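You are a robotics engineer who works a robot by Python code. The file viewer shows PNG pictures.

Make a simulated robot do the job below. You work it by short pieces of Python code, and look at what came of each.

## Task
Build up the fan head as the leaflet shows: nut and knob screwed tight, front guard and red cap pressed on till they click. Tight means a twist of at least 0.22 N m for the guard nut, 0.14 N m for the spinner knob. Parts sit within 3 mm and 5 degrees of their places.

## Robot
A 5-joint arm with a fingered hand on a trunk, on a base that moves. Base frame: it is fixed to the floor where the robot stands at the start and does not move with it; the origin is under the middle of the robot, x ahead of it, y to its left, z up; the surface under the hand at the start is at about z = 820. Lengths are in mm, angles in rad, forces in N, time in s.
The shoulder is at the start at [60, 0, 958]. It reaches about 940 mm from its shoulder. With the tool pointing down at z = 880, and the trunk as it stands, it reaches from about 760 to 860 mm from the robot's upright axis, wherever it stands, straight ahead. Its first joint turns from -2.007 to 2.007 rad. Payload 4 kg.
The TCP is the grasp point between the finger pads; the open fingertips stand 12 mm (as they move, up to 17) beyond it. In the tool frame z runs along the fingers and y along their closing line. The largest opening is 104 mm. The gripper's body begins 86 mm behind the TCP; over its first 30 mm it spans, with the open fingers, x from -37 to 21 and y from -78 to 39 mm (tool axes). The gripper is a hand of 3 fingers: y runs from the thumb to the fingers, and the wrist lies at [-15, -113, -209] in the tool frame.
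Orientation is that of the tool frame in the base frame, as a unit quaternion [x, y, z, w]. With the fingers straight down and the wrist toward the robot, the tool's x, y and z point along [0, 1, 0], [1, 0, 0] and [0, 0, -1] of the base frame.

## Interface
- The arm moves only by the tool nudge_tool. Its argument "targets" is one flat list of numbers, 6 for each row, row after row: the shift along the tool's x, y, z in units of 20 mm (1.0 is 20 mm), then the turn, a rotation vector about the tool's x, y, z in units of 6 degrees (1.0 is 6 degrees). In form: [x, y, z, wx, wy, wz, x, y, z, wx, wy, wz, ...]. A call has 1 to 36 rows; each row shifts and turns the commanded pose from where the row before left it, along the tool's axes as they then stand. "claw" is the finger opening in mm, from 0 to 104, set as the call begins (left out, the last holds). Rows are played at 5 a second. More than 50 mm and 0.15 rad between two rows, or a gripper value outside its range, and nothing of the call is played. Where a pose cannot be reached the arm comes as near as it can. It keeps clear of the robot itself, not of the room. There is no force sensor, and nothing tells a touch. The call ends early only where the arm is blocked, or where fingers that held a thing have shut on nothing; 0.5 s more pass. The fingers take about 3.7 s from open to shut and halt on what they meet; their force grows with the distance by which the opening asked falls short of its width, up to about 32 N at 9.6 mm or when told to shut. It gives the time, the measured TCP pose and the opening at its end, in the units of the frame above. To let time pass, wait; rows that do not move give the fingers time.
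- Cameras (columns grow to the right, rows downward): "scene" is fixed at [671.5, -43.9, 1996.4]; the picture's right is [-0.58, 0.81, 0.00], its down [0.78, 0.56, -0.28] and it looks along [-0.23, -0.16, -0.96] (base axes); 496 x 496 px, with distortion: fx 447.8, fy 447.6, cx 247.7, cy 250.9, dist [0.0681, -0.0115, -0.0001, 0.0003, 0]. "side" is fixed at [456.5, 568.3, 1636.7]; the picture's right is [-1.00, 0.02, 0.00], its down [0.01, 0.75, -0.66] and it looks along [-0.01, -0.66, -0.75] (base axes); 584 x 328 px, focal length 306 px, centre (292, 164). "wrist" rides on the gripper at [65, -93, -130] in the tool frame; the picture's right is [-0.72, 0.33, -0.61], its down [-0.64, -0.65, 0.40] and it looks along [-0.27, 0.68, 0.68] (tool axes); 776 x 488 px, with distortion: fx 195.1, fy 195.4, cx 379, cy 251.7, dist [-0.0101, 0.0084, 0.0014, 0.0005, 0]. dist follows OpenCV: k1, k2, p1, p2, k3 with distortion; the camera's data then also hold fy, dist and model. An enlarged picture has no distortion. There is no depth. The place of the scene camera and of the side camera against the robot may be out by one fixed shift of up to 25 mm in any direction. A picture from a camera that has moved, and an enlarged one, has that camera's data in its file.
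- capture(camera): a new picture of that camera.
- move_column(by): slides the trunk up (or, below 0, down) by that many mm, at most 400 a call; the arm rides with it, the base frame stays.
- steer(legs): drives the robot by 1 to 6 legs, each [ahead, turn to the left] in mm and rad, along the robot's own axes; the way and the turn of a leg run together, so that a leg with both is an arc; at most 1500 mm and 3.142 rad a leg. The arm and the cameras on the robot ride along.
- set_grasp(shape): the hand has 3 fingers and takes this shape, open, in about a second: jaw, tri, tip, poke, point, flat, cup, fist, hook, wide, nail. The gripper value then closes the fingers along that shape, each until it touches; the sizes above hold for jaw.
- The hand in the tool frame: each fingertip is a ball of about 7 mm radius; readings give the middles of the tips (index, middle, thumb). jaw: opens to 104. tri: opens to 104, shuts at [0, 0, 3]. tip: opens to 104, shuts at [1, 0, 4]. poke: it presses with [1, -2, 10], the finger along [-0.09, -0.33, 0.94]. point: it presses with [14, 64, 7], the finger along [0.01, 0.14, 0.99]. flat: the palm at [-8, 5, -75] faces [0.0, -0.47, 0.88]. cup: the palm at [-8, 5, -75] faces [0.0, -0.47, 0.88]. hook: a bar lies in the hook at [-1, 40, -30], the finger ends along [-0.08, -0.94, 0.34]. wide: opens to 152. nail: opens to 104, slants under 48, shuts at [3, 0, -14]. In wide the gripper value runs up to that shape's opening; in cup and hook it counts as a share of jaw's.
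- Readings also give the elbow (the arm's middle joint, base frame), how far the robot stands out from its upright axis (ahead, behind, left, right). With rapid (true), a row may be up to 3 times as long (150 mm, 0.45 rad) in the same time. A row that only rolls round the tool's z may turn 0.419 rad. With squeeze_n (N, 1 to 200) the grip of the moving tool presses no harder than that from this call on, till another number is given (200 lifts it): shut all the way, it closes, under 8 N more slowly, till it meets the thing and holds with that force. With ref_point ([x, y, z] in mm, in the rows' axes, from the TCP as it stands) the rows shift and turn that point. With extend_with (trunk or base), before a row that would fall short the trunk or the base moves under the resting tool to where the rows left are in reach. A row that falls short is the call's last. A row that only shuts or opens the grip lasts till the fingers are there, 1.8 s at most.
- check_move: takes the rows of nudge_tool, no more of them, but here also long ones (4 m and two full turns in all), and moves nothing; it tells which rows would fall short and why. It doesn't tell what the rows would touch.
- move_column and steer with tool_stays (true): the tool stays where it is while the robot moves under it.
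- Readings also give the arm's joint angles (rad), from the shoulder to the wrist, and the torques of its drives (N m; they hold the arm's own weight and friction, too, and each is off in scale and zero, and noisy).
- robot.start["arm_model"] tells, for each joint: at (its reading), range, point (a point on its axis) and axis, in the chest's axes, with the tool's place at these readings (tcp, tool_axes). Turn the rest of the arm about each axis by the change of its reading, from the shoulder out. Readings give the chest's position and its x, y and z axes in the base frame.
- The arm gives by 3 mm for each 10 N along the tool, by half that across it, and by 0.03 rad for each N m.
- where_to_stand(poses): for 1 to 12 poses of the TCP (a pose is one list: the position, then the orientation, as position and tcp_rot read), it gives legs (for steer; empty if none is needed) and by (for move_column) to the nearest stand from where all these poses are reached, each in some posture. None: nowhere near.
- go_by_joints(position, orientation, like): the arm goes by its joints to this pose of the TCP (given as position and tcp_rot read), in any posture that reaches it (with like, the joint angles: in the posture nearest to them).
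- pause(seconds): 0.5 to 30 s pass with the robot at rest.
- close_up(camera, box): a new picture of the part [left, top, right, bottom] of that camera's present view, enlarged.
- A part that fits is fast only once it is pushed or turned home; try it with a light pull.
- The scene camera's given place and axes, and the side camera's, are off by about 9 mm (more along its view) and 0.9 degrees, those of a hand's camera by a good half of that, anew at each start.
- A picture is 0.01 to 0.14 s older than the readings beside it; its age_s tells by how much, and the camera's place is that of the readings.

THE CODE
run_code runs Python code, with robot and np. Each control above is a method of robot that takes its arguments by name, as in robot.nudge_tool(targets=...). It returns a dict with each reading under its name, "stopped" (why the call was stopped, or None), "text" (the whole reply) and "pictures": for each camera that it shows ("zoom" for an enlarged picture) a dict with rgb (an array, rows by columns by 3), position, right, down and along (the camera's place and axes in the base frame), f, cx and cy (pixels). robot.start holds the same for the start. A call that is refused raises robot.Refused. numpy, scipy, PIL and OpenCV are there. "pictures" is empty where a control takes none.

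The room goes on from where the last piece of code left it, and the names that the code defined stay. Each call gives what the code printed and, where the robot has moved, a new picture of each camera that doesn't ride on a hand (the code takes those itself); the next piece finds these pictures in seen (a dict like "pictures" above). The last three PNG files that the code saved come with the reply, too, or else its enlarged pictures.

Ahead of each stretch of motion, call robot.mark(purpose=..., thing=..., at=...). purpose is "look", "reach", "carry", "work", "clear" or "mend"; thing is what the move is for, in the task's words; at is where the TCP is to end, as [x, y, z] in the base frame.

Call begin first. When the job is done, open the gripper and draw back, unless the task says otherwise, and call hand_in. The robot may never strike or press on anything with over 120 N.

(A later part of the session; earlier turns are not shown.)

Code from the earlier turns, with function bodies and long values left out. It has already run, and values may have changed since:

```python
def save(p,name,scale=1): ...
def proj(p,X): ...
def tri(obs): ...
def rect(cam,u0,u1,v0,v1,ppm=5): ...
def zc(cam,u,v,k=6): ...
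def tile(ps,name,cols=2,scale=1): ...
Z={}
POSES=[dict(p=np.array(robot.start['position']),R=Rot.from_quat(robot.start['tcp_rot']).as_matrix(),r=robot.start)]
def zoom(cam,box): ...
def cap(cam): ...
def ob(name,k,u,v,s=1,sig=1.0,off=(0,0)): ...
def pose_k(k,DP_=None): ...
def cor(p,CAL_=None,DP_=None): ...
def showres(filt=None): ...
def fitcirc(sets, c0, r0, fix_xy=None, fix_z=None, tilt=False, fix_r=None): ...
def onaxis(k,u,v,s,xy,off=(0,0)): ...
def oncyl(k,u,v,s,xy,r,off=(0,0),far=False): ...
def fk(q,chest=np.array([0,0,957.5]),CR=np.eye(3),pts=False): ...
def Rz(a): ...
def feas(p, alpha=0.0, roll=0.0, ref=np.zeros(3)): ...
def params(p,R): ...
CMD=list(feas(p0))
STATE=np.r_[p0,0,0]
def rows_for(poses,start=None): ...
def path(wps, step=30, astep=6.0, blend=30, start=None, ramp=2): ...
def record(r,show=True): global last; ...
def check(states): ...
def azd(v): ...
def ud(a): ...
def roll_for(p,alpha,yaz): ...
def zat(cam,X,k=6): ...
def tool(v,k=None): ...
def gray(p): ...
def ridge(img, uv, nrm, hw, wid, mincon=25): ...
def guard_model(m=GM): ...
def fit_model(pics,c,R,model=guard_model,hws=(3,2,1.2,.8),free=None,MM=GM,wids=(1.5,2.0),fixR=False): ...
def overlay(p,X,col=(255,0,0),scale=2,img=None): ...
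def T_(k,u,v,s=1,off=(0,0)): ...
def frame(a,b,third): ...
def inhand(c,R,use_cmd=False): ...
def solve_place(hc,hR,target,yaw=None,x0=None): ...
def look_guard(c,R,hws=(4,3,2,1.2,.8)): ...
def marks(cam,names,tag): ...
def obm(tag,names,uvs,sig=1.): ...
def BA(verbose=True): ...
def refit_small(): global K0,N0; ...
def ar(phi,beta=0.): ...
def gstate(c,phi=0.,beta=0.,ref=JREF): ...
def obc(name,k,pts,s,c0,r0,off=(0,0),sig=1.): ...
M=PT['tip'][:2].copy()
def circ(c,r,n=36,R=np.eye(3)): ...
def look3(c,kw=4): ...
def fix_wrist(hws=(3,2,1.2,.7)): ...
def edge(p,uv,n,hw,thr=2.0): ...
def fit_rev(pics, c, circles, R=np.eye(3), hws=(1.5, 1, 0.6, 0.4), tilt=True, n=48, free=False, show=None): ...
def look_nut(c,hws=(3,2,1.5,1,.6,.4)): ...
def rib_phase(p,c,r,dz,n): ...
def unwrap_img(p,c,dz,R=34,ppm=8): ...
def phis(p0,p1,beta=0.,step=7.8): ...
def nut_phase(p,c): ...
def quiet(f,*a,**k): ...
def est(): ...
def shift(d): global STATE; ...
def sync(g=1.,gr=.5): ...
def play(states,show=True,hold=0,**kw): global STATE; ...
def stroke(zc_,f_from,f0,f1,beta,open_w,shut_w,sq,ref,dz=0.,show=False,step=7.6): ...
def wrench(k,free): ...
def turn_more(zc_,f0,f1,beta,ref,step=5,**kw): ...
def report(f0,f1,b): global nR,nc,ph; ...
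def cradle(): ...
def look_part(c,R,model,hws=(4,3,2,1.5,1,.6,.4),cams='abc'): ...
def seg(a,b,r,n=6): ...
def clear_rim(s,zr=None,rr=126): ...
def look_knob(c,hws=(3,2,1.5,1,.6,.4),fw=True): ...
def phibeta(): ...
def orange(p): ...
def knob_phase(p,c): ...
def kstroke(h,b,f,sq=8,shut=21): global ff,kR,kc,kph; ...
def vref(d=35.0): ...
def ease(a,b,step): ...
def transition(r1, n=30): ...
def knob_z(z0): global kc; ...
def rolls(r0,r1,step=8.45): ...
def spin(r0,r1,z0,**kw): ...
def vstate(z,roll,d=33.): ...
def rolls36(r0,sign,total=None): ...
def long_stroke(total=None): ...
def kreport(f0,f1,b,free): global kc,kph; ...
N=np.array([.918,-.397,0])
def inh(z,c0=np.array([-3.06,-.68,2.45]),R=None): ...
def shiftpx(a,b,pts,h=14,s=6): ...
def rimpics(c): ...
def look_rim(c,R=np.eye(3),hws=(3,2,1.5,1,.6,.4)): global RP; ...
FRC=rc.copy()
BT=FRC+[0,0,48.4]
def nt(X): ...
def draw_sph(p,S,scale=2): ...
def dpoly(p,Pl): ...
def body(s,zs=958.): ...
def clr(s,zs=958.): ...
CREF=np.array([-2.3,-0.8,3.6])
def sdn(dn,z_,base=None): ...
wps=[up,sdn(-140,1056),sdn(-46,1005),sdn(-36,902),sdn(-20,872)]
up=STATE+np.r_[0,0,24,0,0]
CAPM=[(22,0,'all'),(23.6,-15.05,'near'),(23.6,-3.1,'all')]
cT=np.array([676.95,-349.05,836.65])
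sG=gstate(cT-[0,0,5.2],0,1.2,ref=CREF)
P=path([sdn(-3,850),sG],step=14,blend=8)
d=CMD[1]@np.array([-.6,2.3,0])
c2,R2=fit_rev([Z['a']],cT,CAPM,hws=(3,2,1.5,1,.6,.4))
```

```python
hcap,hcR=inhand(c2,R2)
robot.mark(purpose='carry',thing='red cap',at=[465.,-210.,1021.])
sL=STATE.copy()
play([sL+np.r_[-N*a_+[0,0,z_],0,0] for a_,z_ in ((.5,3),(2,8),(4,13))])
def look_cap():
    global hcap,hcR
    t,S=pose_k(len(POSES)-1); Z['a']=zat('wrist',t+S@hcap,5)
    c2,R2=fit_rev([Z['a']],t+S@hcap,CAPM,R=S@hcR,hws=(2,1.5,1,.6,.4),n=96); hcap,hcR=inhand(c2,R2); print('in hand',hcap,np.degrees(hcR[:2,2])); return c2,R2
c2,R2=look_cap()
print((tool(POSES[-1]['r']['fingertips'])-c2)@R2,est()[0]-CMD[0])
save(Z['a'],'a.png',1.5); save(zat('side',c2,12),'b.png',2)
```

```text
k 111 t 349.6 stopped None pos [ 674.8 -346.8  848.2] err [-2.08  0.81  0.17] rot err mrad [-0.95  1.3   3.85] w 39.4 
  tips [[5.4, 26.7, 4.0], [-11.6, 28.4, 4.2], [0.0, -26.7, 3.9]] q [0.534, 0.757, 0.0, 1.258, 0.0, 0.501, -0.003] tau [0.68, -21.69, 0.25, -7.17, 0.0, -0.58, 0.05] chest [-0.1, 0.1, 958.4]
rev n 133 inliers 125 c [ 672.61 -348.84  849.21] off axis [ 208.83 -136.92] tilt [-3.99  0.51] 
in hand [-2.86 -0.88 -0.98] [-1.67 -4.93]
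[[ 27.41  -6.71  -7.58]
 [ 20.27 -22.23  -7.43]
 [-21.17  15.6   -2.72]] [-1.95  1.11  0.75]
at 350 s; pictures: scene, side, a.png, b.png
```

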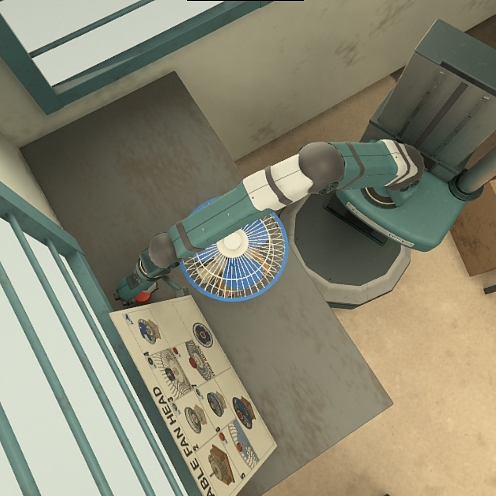

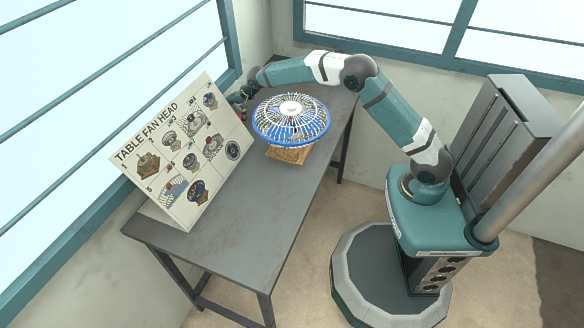

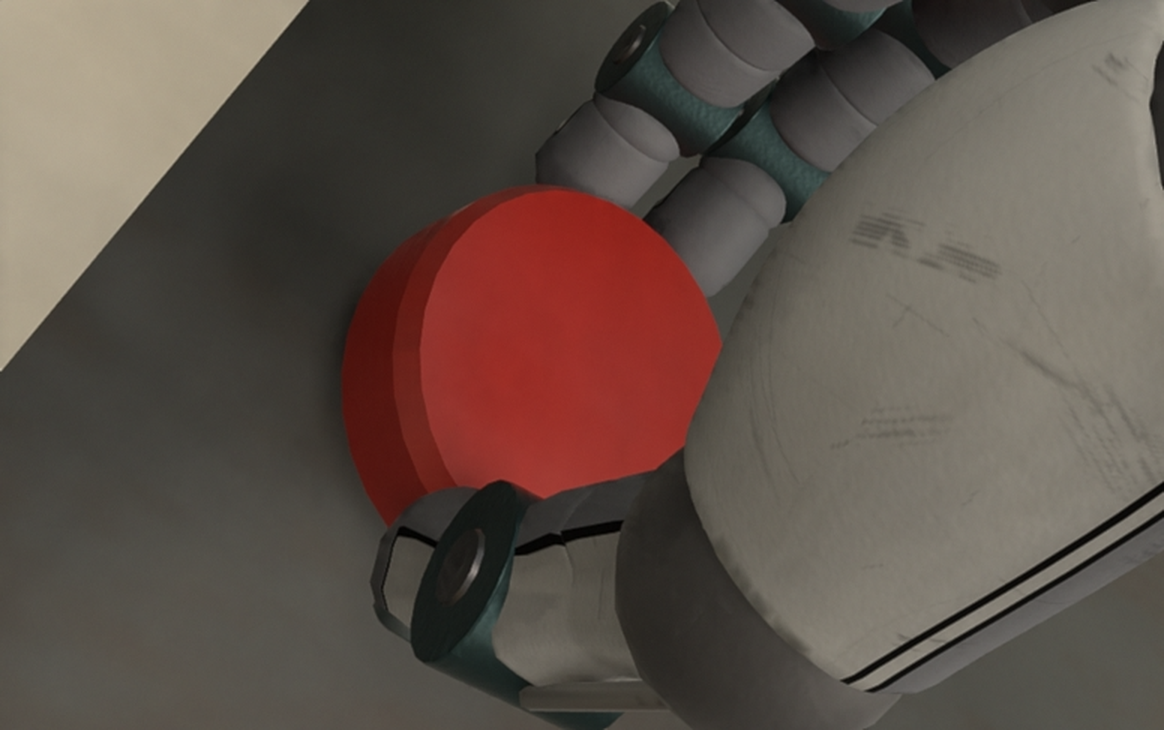

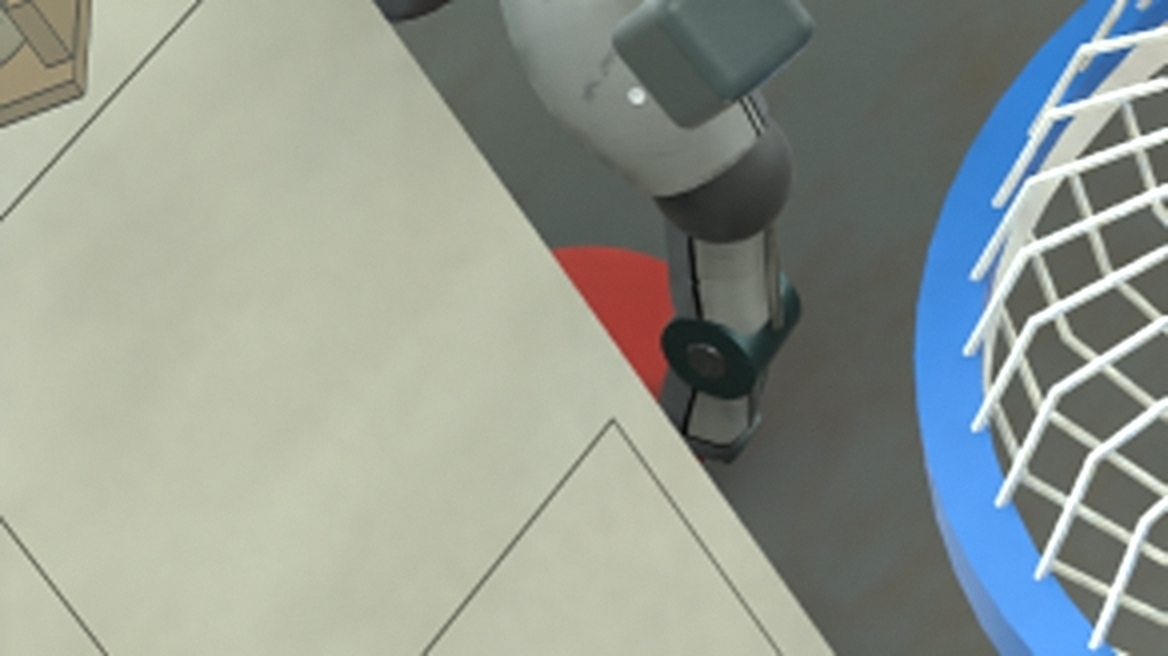

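```python
sync()
sC,res=solve_place(hcap,hcR,BT+[0,0,22]); print(sC,res)
mid=sdn(-130,1064); mid[3:]=(mid[3:]+sC[3:])/2
P=path([sdn(-20,872),sdn(-36,902),sdn(-46,1010),mid,sC+np.r_[0,0,16,0,0],sC],step=26,blend=35); print(len(P),[min(x[0] for x in clr(s)) for s in P])
assert min(min(x[0] for x in clr(s)) for s in P[:-2])>=12
play(P)
c2,R2=look_cap()
Z['b']=zat('side',c2,12); Z['c']=zat('scene',c2,12)
c3,R3=fit_rev([Z['b'],Z['c']],c2,CAPM,R=R2,hws=(2,1.5,1,.6,.4),n=96,show='b.png')
PLM=[(36.05,-10.9,'all'),(19,0,'near'),(19.95,-1,'near'),(19.95,-10.9,'near')]
print('plate'); b1=fit_rev([Z['a']],BT,PLM,hws=(3,2,1.5,1,.6,.4),n=96,tilt=False); b2=fit_rev([Z['b'],Z['c']],BT,PLM,hws=(1.5,1,.6,.4),n=96,tilt=False)
save(Z['a'],'a.png',1.5)
```

```text
[ 465.88 -209.48 1037.71    4.9    -3.14] [-0.  0.]
18 [16, 16, 26, 28, 30, 38, 40, 43, 42, 45, 47, 50, 47, 35, 32, 27, 14, 7]
k 112 t 353.7 stopped None pos [ 467.1 -208.7 1035.7] err [ 1.22  0.78 -2.01] rot err mrad [-2.85 -6.6  -1.1 ] w 39.3 
  tips [[7.4, 27.2, 3.9], [-12.1, 27.8, 3.5], [0.0, -26.7, 3.9]] q [0.504, -0.091, 0.0, 1.895, 0.0, 0.771, -0.051] tau [0.14, -8.09, 0.28, -7.69, 0.01, -0.44, 0.09] chest [-0.1, 0.2, 958.4]
rev n 132 inliers 117 c [ 464.76 -210.91 1034.71] off axis [0.97 1.01] tilt [-0.27  0.66] 
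in hand [-3.   -1.03  1.16] [-1.17 -5.05]
rev n 284 inliers 258 c [ 463.7  -211.09 1035.5 ] off axis [-0.09  0.83] tilt [-0.31  0.59] 
plate
rev n 86 inliers 52 c [ 463.14 -209.6  1020.98] off axis [-0.64  2.32] tilt [-0.  0.] 
rev n 205 inliers 133 c [ 463.86 -211.74 1016.59] off axis [0.08 0.18] tilt [0. 0.]
at 354 s; pictures: scene, side, b.png, a.png
```

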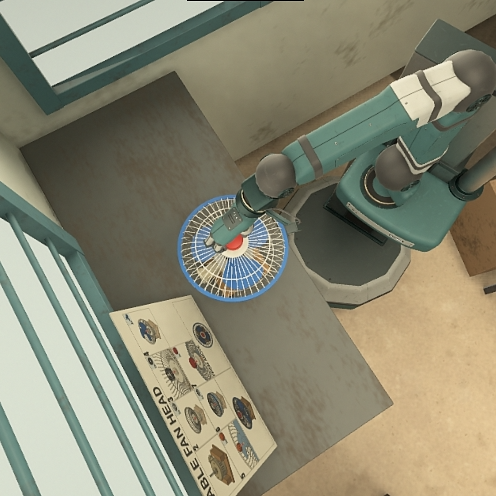

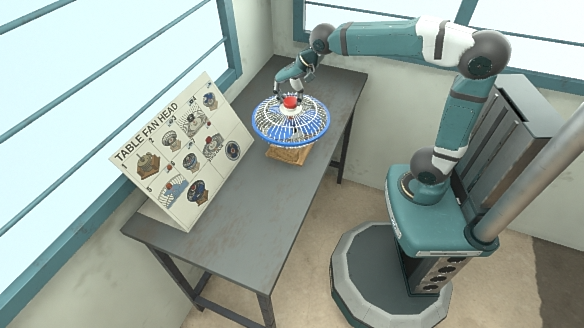

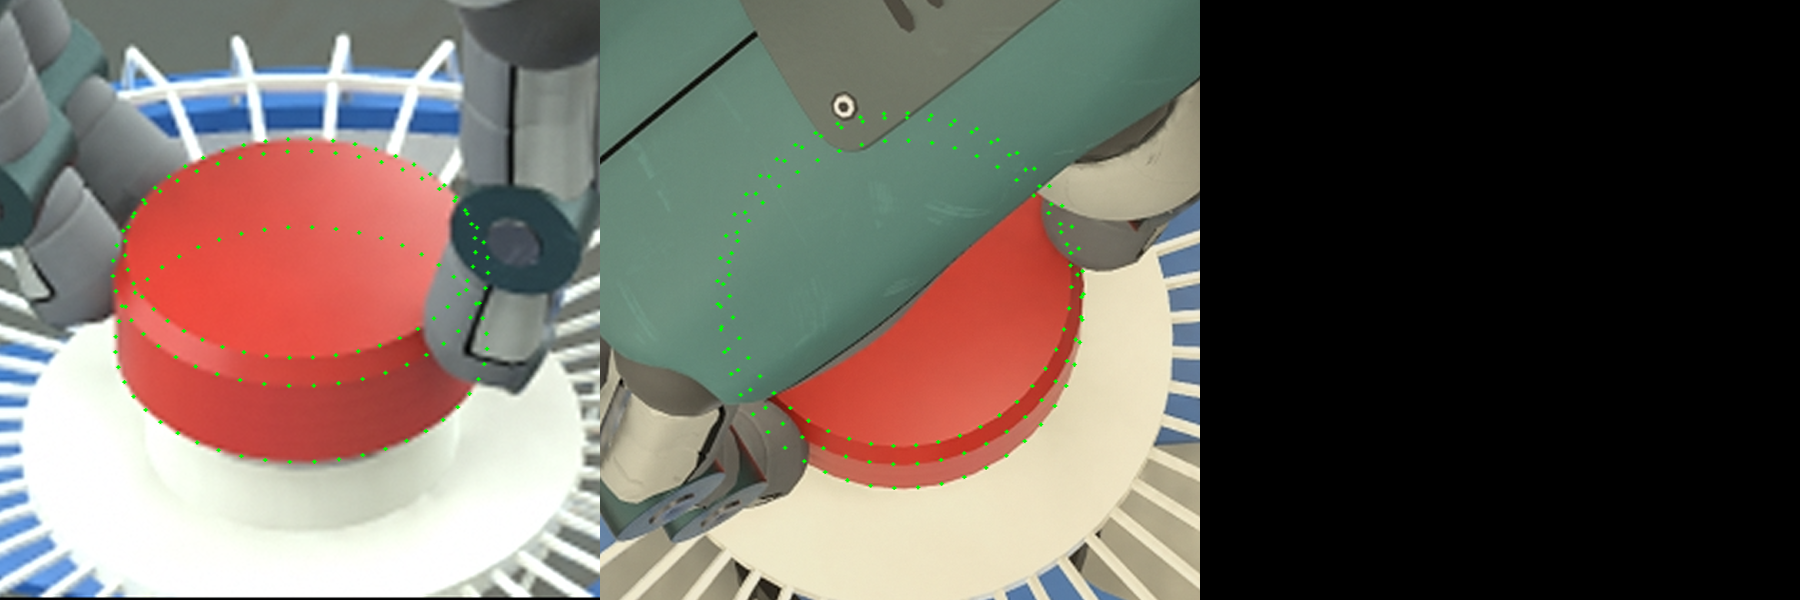

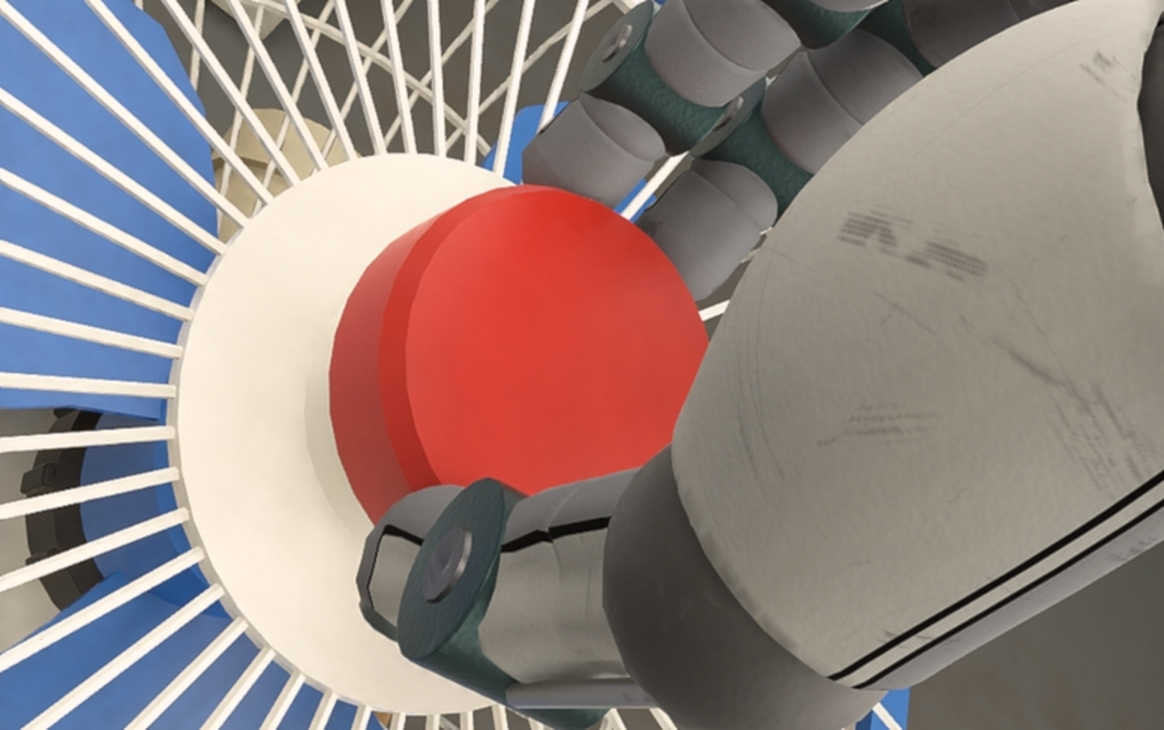

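```python
BT=np.array([463.89,-211.70,1016.7]); FREE=np.array([.28,-7.9,-7.6,-.45,.08])
h_,hR_=inhand(c3,R3,use_cmd=True)
s1,res=solve_place(h_,hR_,BT+[0,0,17]); print(STATE,s1)
wA=cap('wrist')
play([s1,s1+np.r_[0,0,-2.5,0,0],s1+np.r_[0,0,-6,0,0],s1+np.r_[0,0,-9,0,0],s1+np.r_[0,0,-11,0,0]])
def look_cap2(z0):
    global c3,R3
    c2,R2=look_cap(); Z['b']=zat('side',BT+[0,0,5],12); Z['c']=zat('scene',BT,12)
    c3,R3=fit_rev([Z['b'],Z['c']],np.r_[BT[:2],c2[2]],CAPM,R=R2,hws=(3,2,1.5,1,.6,.4),n=96); print('force',wrench(len(POSES)-1,FREE))
    tile([Z['a'],Z['b'],Z['c']],'a.png',3)
look_cap2(1023); save(Z['b'],'b.png',2); Z['cb0']=Z['b']
```

```text
[ 465.88 -209.48 1037.71    4.9    -3.14] [ 466.1  -210.14 1035.91    5.45   -2.43]
k 113 t 355.0 stopped None pos [ 466.9 -209.5 1024.2] err [ 0.8   0.64 -0.71] rot err mrad [1.24 2.06 0.83] w 39.4 
  tips [[7.4, 27.2, 3.9], [-12.1, 27.8, 3.5], [0.0, -26.7, 3.9]] q [0.506, -0.07, 0.0, 1.901, 0.0, 0.763, -0.042] tau [0.91, -8.99, 0.05, -7.98, 0.02, -0.72, 0.06] chest [-0.2, 0.2, 958.4]
rev n 136 inliers 123 c [ 465.11 -212.66 1024.34] off axis [ 1.33 -0.74] tilt [ 0.56 -0.69] 
in hand [-3.63 -0.16 -0.04] [-1.62 -4.79]
rev n 286 inliers 253 c [ 464.85 -212.38 1024.28] off axis [ 1.07 -0.46] tilt [ 0.59 -0.62] 
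force [-0.1  -1.45  1.02 -0.02]
at 355 s; pictures: scene, side, b.png
```

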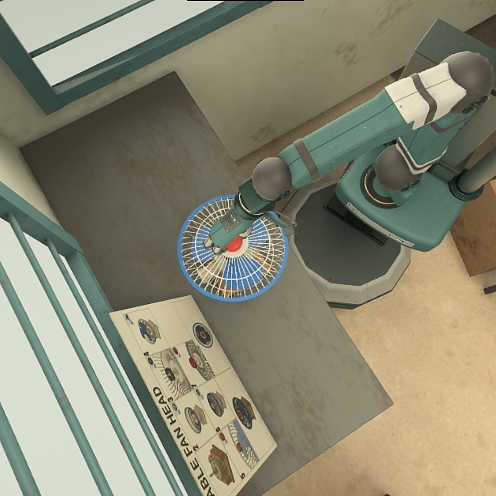

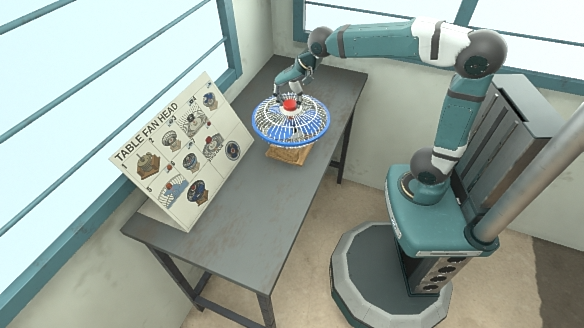

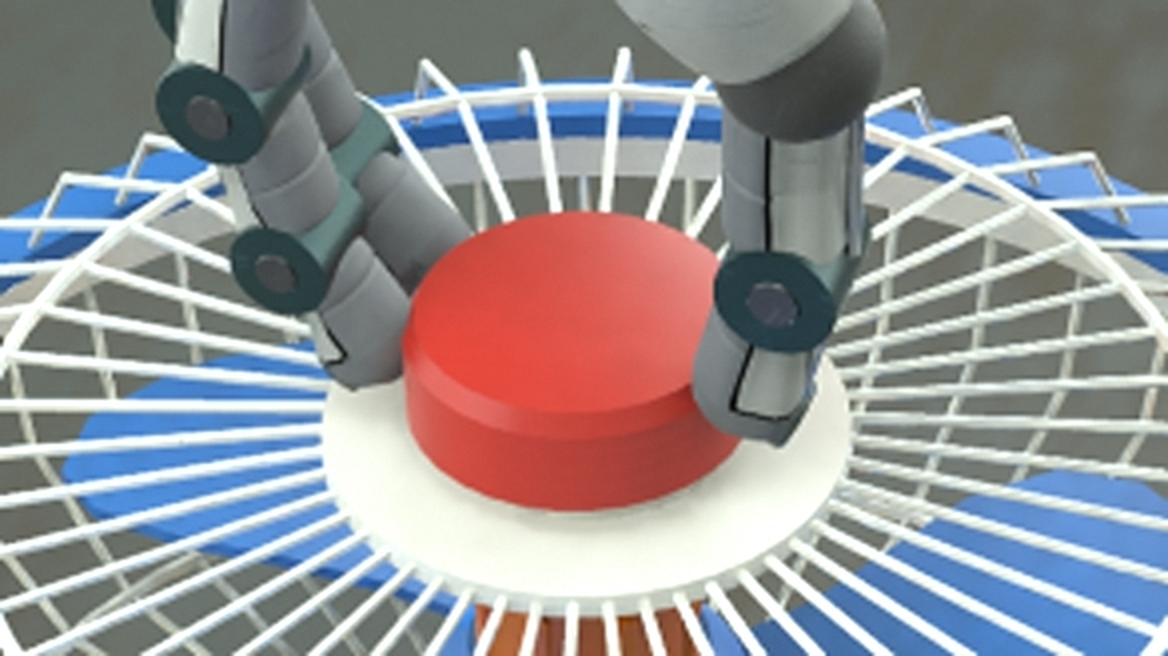

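```python
robot.mark(purpose='work',thing='red cap',at=[466.,-209.5,1020.])
d=(BT-c3)[:2]*.8; S_t2=STATE+np.r_[d,0,-.4,0]
play([S_t2+np.r_[0,0,-z,0,0] for z in (1.5,4,7,9.5,11.5)])
look_cap2(1021); save(Z['a'],'a.png',1.5); save(Z['b'],'b.png',2); Z['cb1']=Z['b']
```

```text
k 114 t 356.3 stopped None pos [ 466.4 -209.5 1018. ] err [1.06 0.1  4.59] rot err mrad [-3.32 -5.89 -3.65] w 40.7 
  tips [[5.7, 26.1, 4.1], [-10.4, 28.4, 2.7], [0.0, -26.7, 3.9]] q [0.504, -0.079, 0.0, 1.932, 0.0, 0.723, -0.038] tau [-0.1, -2.56, 0.2, -2.91, 0.01, 0.46, 0.01] chest [0.4, 0.4, 957.8]
rev n 130 inliers 120 c [ 464.42 -211.43 1021.2 ] off axis [0.64 0.49] tilt [0.11 0.08] 
in hand [-2.69 -1.13 -3.06] [-1.18 -4.62]
rev n 281 inliers 252 c [ 463.86 -211.85 1020.67] off axis [0.08 0.07] tilt [0.03 0.09] 
force [  1.02   0.31 -11.15   0.04]
at 356 s; pictures: scene, side, a.png, b.png
```

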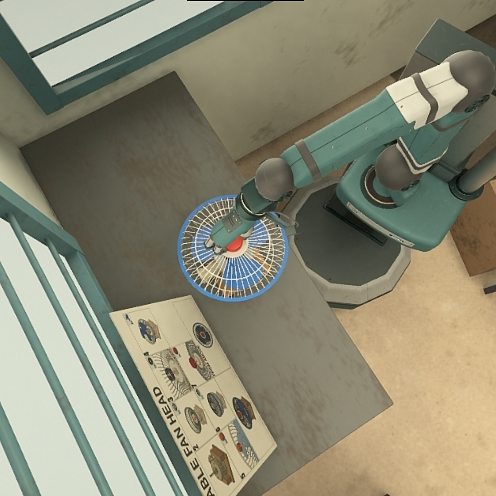

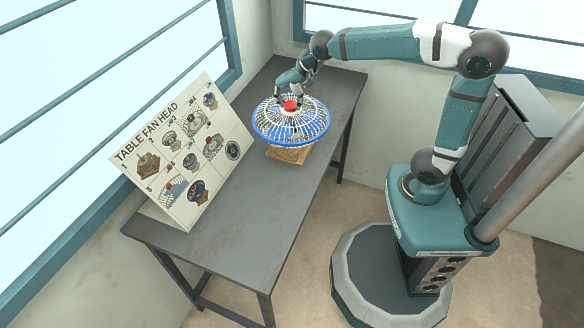

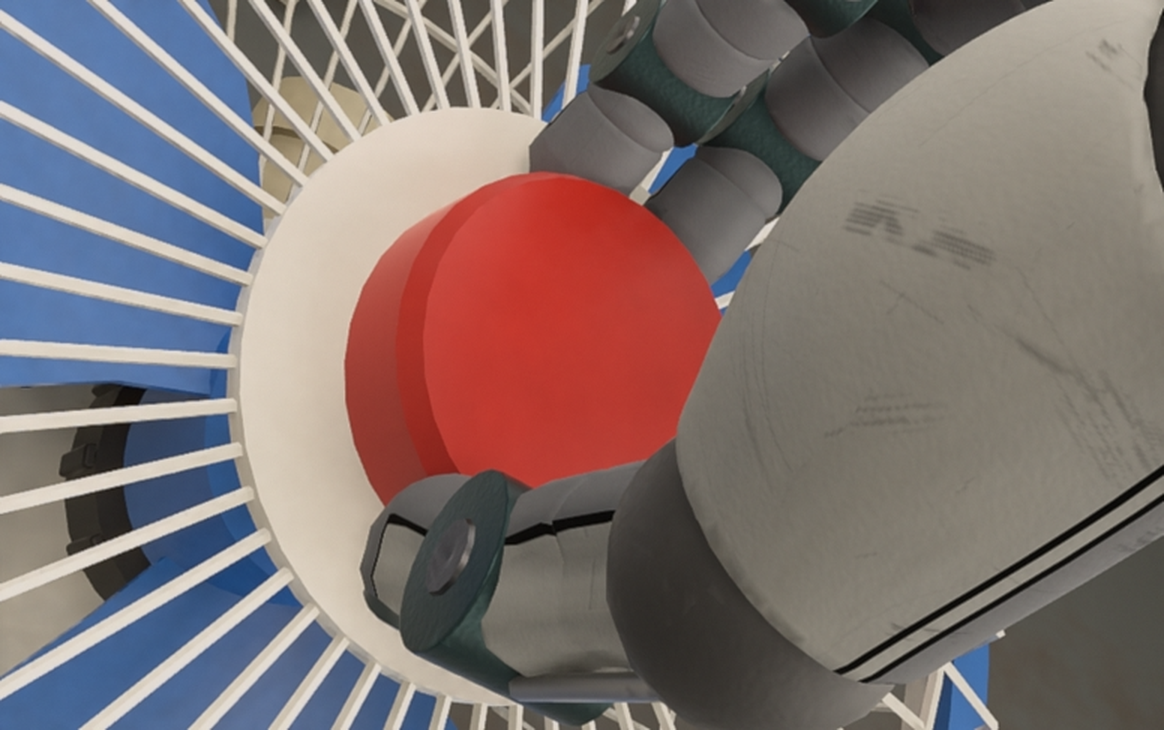

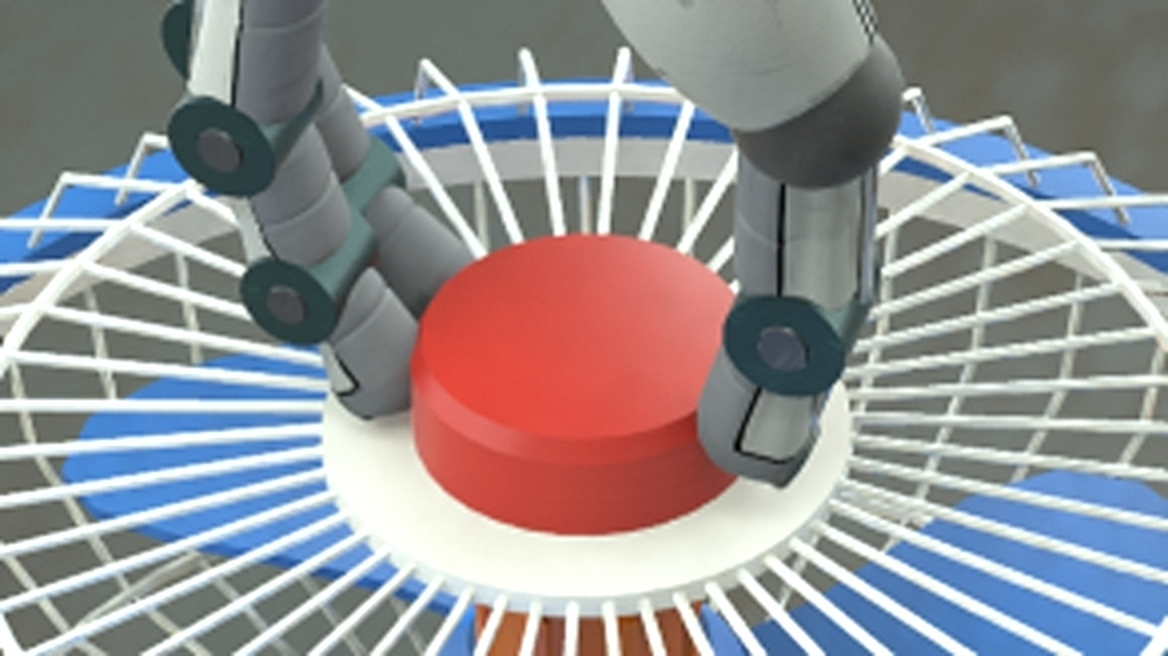

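```python
play([STATE+np.r_[0,0,z,0,0] for z in (3,6,8.2,9.3)])
look_cap2(1021); save(Z['a'],'a.png',1.5); save(Z['b'],'b.png',2)
```

```text
k 115 t 357.6 stopped None pos [ 466.7 -210.6 1021.7] err [ 1.36 -1.   -1.01] rot err mrad [ 0.81 -1.12 -2.08] w 39.0 
  tips [[5.4, 27.2, 3.8], [-11.3, 28.1, 4.5], [0.0, -26.7, 3.9]] q [0.506, -0.08, 0.0, 1.923, 0.0, 0.74, -0.038] tau [0.16, -10.22, 0.12, -8.32, 0.02, -0.59, 0.08] chest [-0.0, -0.4, 957.5]
rev n 67 inliers 43 c [ 465.93 -215.41 1020.69] off axis [ 2.15 -3.49] tilt [1.14 3.  ] 
in hand [-4.6   1.6   0.98] [ 1.98 -5.38]
rev n 290 inliers 254 c [ 463.85 -211.86 1020.7 ] off axis [0.07 0.06] tilt [-0.05  0.04] 
force [-0.66  0.59  2.93  0.02]
at 358 s; pictures: scene, side, a.png, b.png
```

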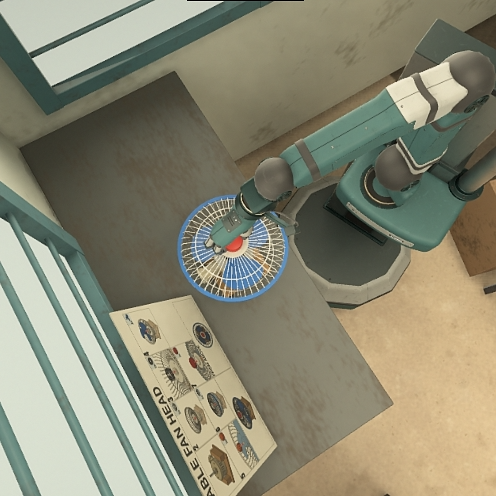

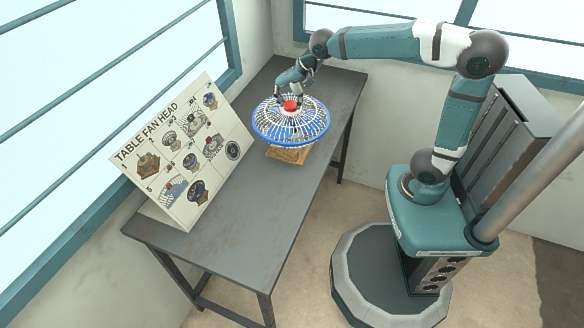

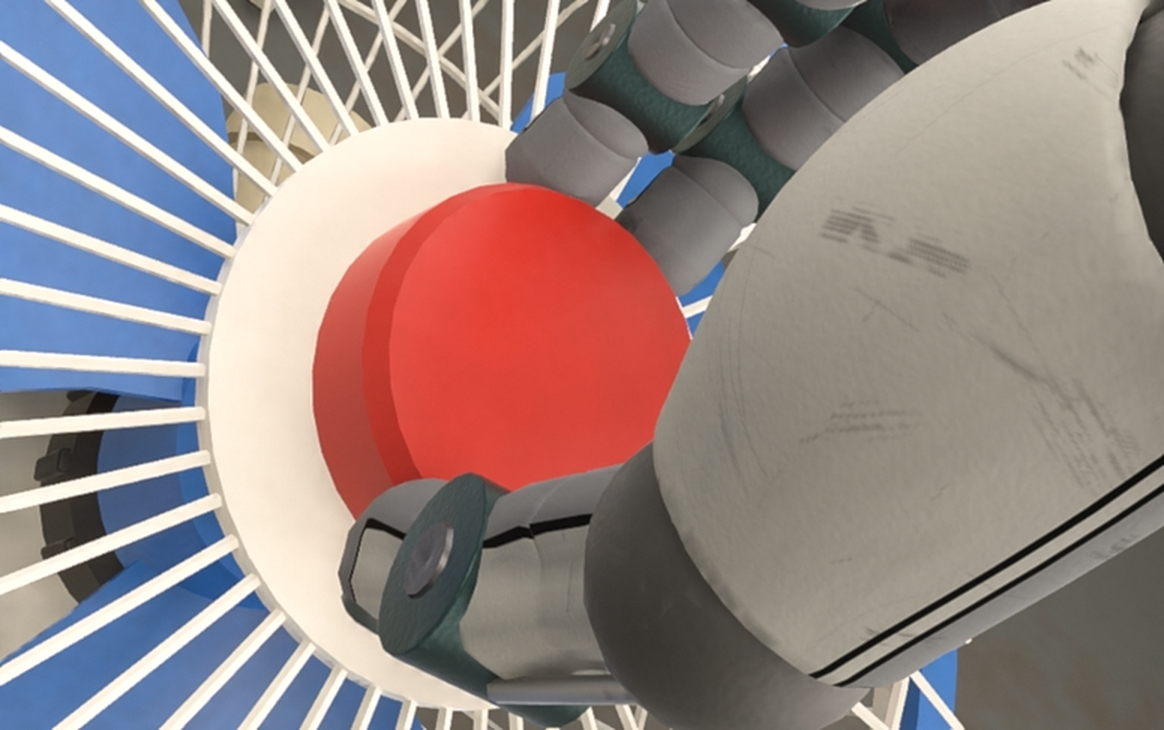

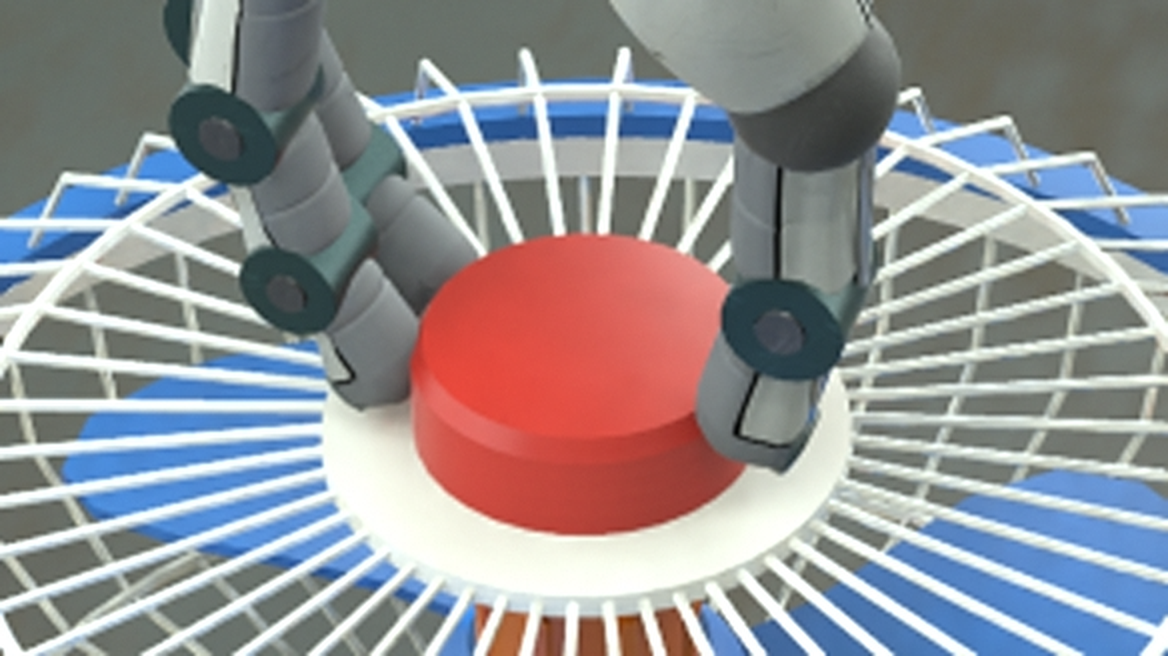

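```python
play([STATE+np.r_[0,0,1.3,0,0]])
hcap=np.array([-3.,-.6,.8]); hcR=inhand(c3,R3)[1]
look_cap2(1021); save(Z['b'],'b.png',2)
```

```text
k 116 t 358.0 stopped None pos [ 466.7 -210.5 1022. ] err [ 1.36 -0.9  -2.01] rot err mrad [ 2.58 -0.01 -1.1 ] w 39.0 
  tips [[7.2, 27.2, 3.2], [-11.9, 28.1, 4.0], [1.4, -26.1, 2.8]] q [0.506, -0.08, 0.0, 1.922, 0.0, 0.742, -0.038] tau [0.25, -10.59, 0.09, -9.51, 0.0, -1.02, 0.14] chest [0.1, -0.4, 957.5]
rev n 130 inliers 117 c [ 464.67 -211.5  1021.04] off axis [0.89 0.42] tilt [0.27 0.04] 
in hand [-1.8  -1.26  1.12] [-1.   -4.92]
rev n 286 inliers 253 c [ 463.86 -211.87 1020.7 ] off axis [0.08 0.05] tilt [-0.04  0.05] 
force [ 0.49 -0.12  4.53 -0.02]
at 358 s; pictures: scene, side, b.png
```

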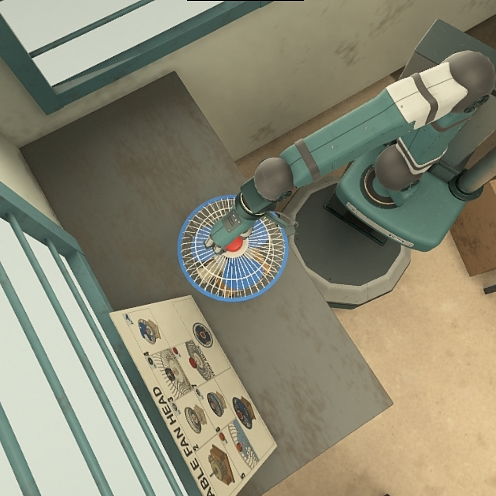

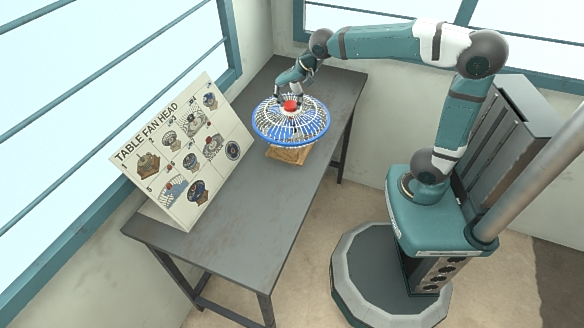

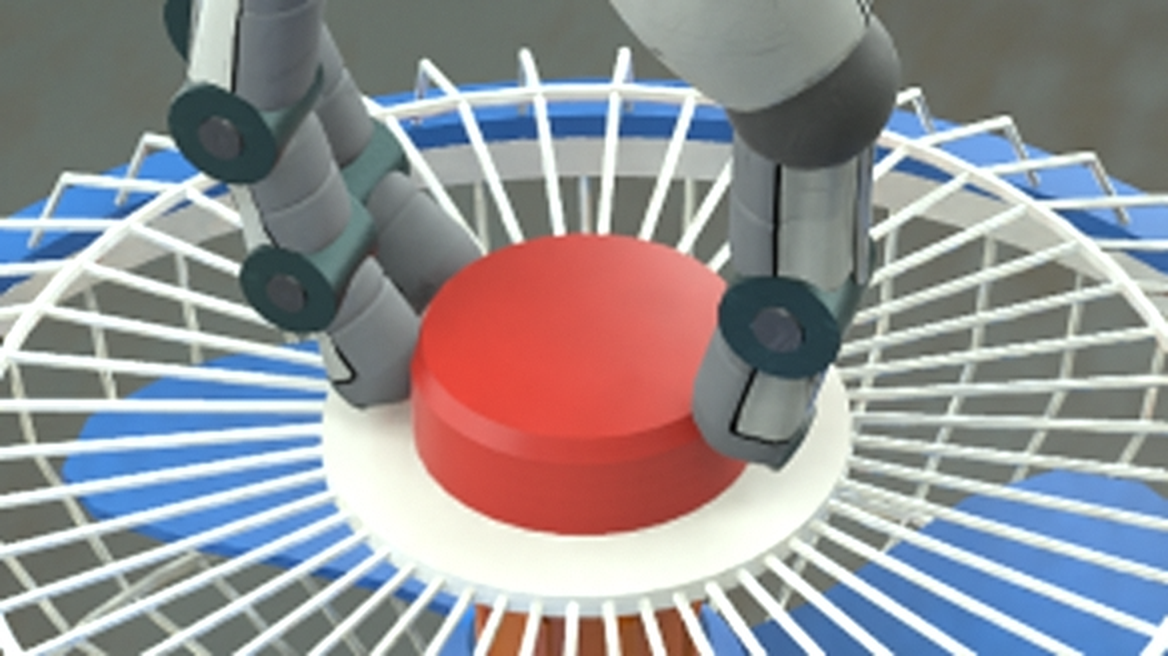

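```python
end=np.r_[425.,-300.,1150.,0,0]
robot.mark(purpose='clear',thing='red cap',at=[float(x) for x in end[:3]])
play([],hold=1,claw=58); sync()
P=path([STATE+np.r_[0,0,45,0,0],end],step=30); print([min(x[0] for x in clr(s)) for s in P])
play(P,claw=80)
Z['b']=zat('side',BT+[0,0,5],12); Z['c']=zat('scene',BT,12)
fit_rev([Z['b'],Z['c']],c3,CAPM,hws=(2,1.5,1,.6,.4),n=96)
rc,rR=look_rim(FRC)
cradle()
a=zat('side',np.r_[M,940],4); b=zat('scene',FRC,4); c=zat('wrist',FRC,2.2)
save(a,'a.png',2); save(b,'b.png',1.6); save(cap('wrist'),'c.png',1.8)
```

```text
k 117 t 359.0 stopped None pos [ 466.3 -208.6 1022.9] err [ 0.96  1.   -1.11] rot err mrad [ 0.15 -3.86 -2.07] w 56.5 
  tips [[6.6, 36.1, 3.3], [-11.7, 37.0, 4.0], [0.4, -37.7, 2.6]] q [0.504, -0.08, 0.0, 1.918, 0.0, 0.744, -0.038] tau [0.59, -8.92, 0.16, -7.17, 0.04, -0.54, 0.07] chest [-0.1, -0.3, 957.6]
[3, 19, 44, 66, 91, 112, 126, 134]
k 118 t 361.0 stopped None pos [ 426.6 -299.4 1152.3] err [1.6 0.6 2.3] rot err mrad [-2.82 -3.47  3.21] w 78.5 
  tips [[5.9, 46.8, 3.8], [-11.8, 47.4, 4.1], [0.0, -48.0, 3.1]] q [0.717, -0.089, 0.0, 1.59, 0.0, 0.991, 0.0] tau [0.24, -8.04, 0.06, -7.54, 0.01, -0.63, 0.05] chest [-0.2, -0.2, 957.6]
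rev n 431 inliers 413 c [ 463.87 -211.82 1020.73] off axis [0.08 0.1 ] tilt [ 0.08 -0.03] 
rev n 1959 inliers 1356 c [ 463.9  -211.73  968.39] off axis [0.12 0.19] tilt [0.02 0.04] 
cradle corner shifts px [(0.0, 0.25, 0.99), (1.5, -3.25, 0.57), (0.25, 0.0, 0.99)]
at 361 s; pictures: scene, side, a.png, b.png, c.png
```

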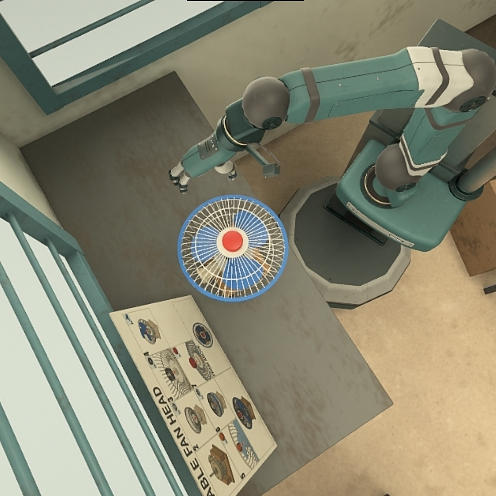

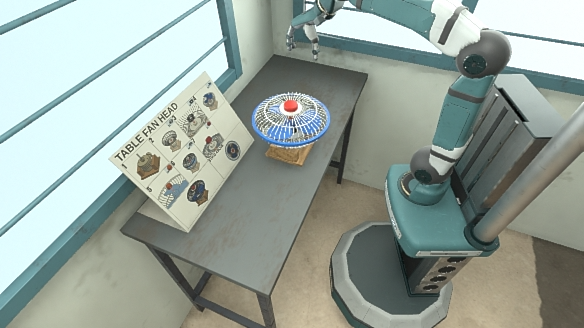

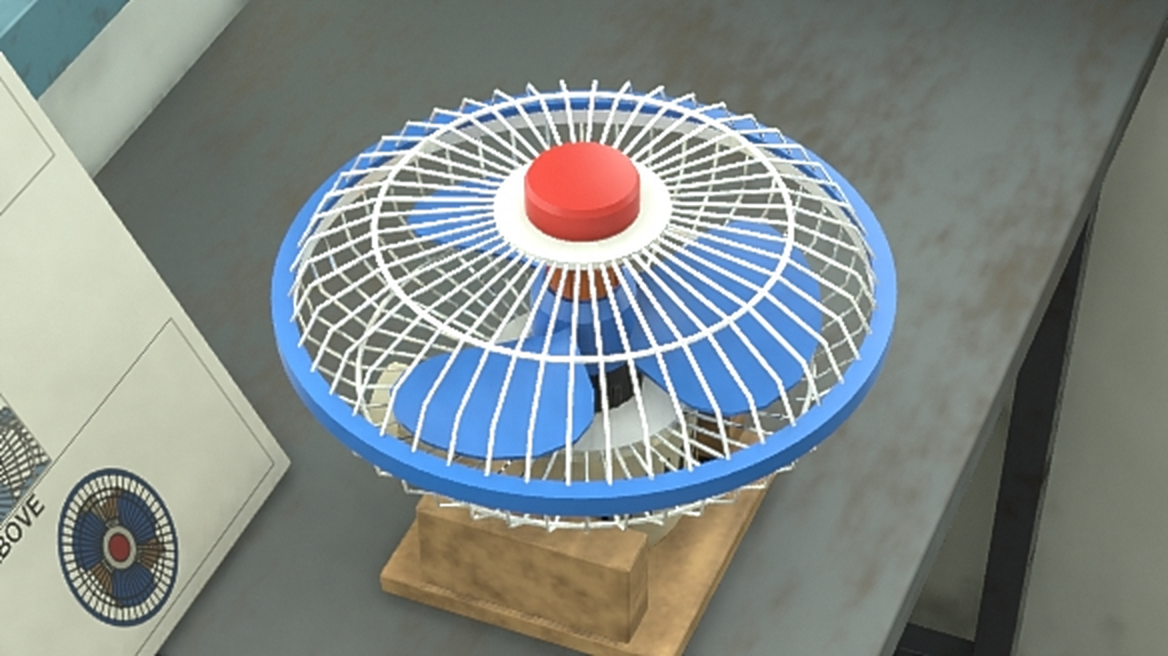

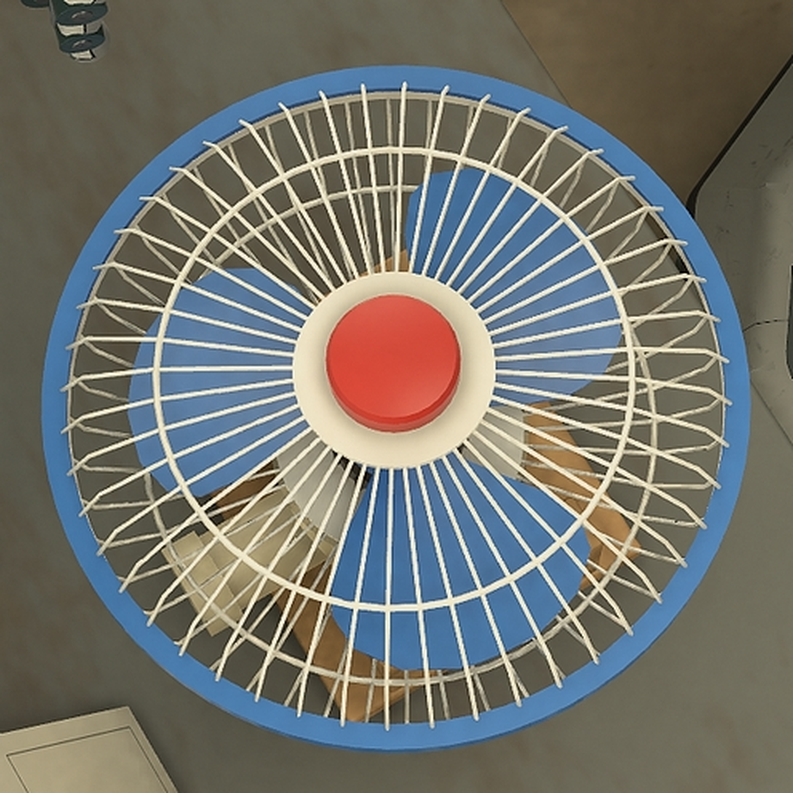

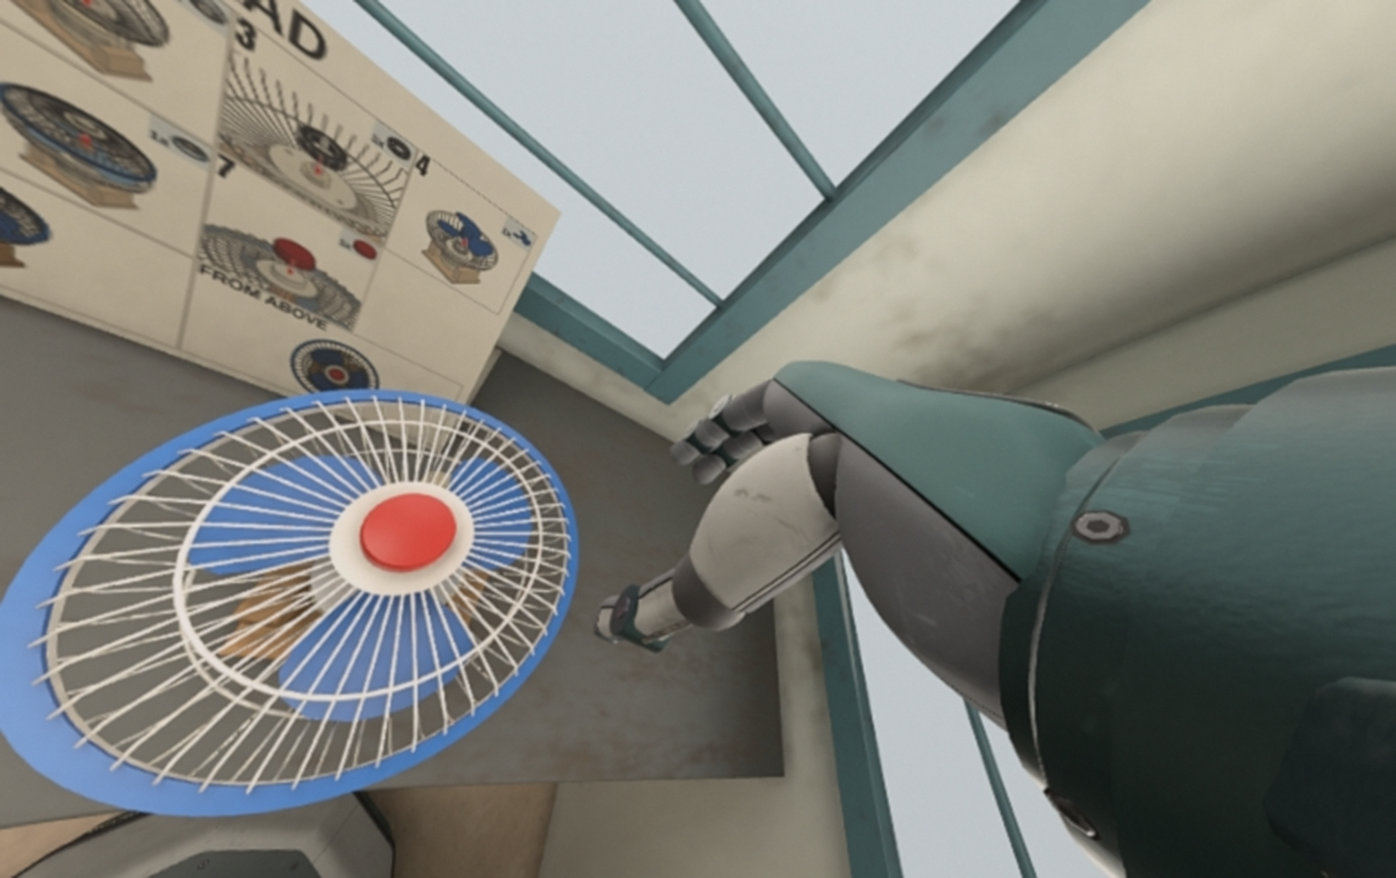

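Request:
hand_in()

```text
Handed in.
```

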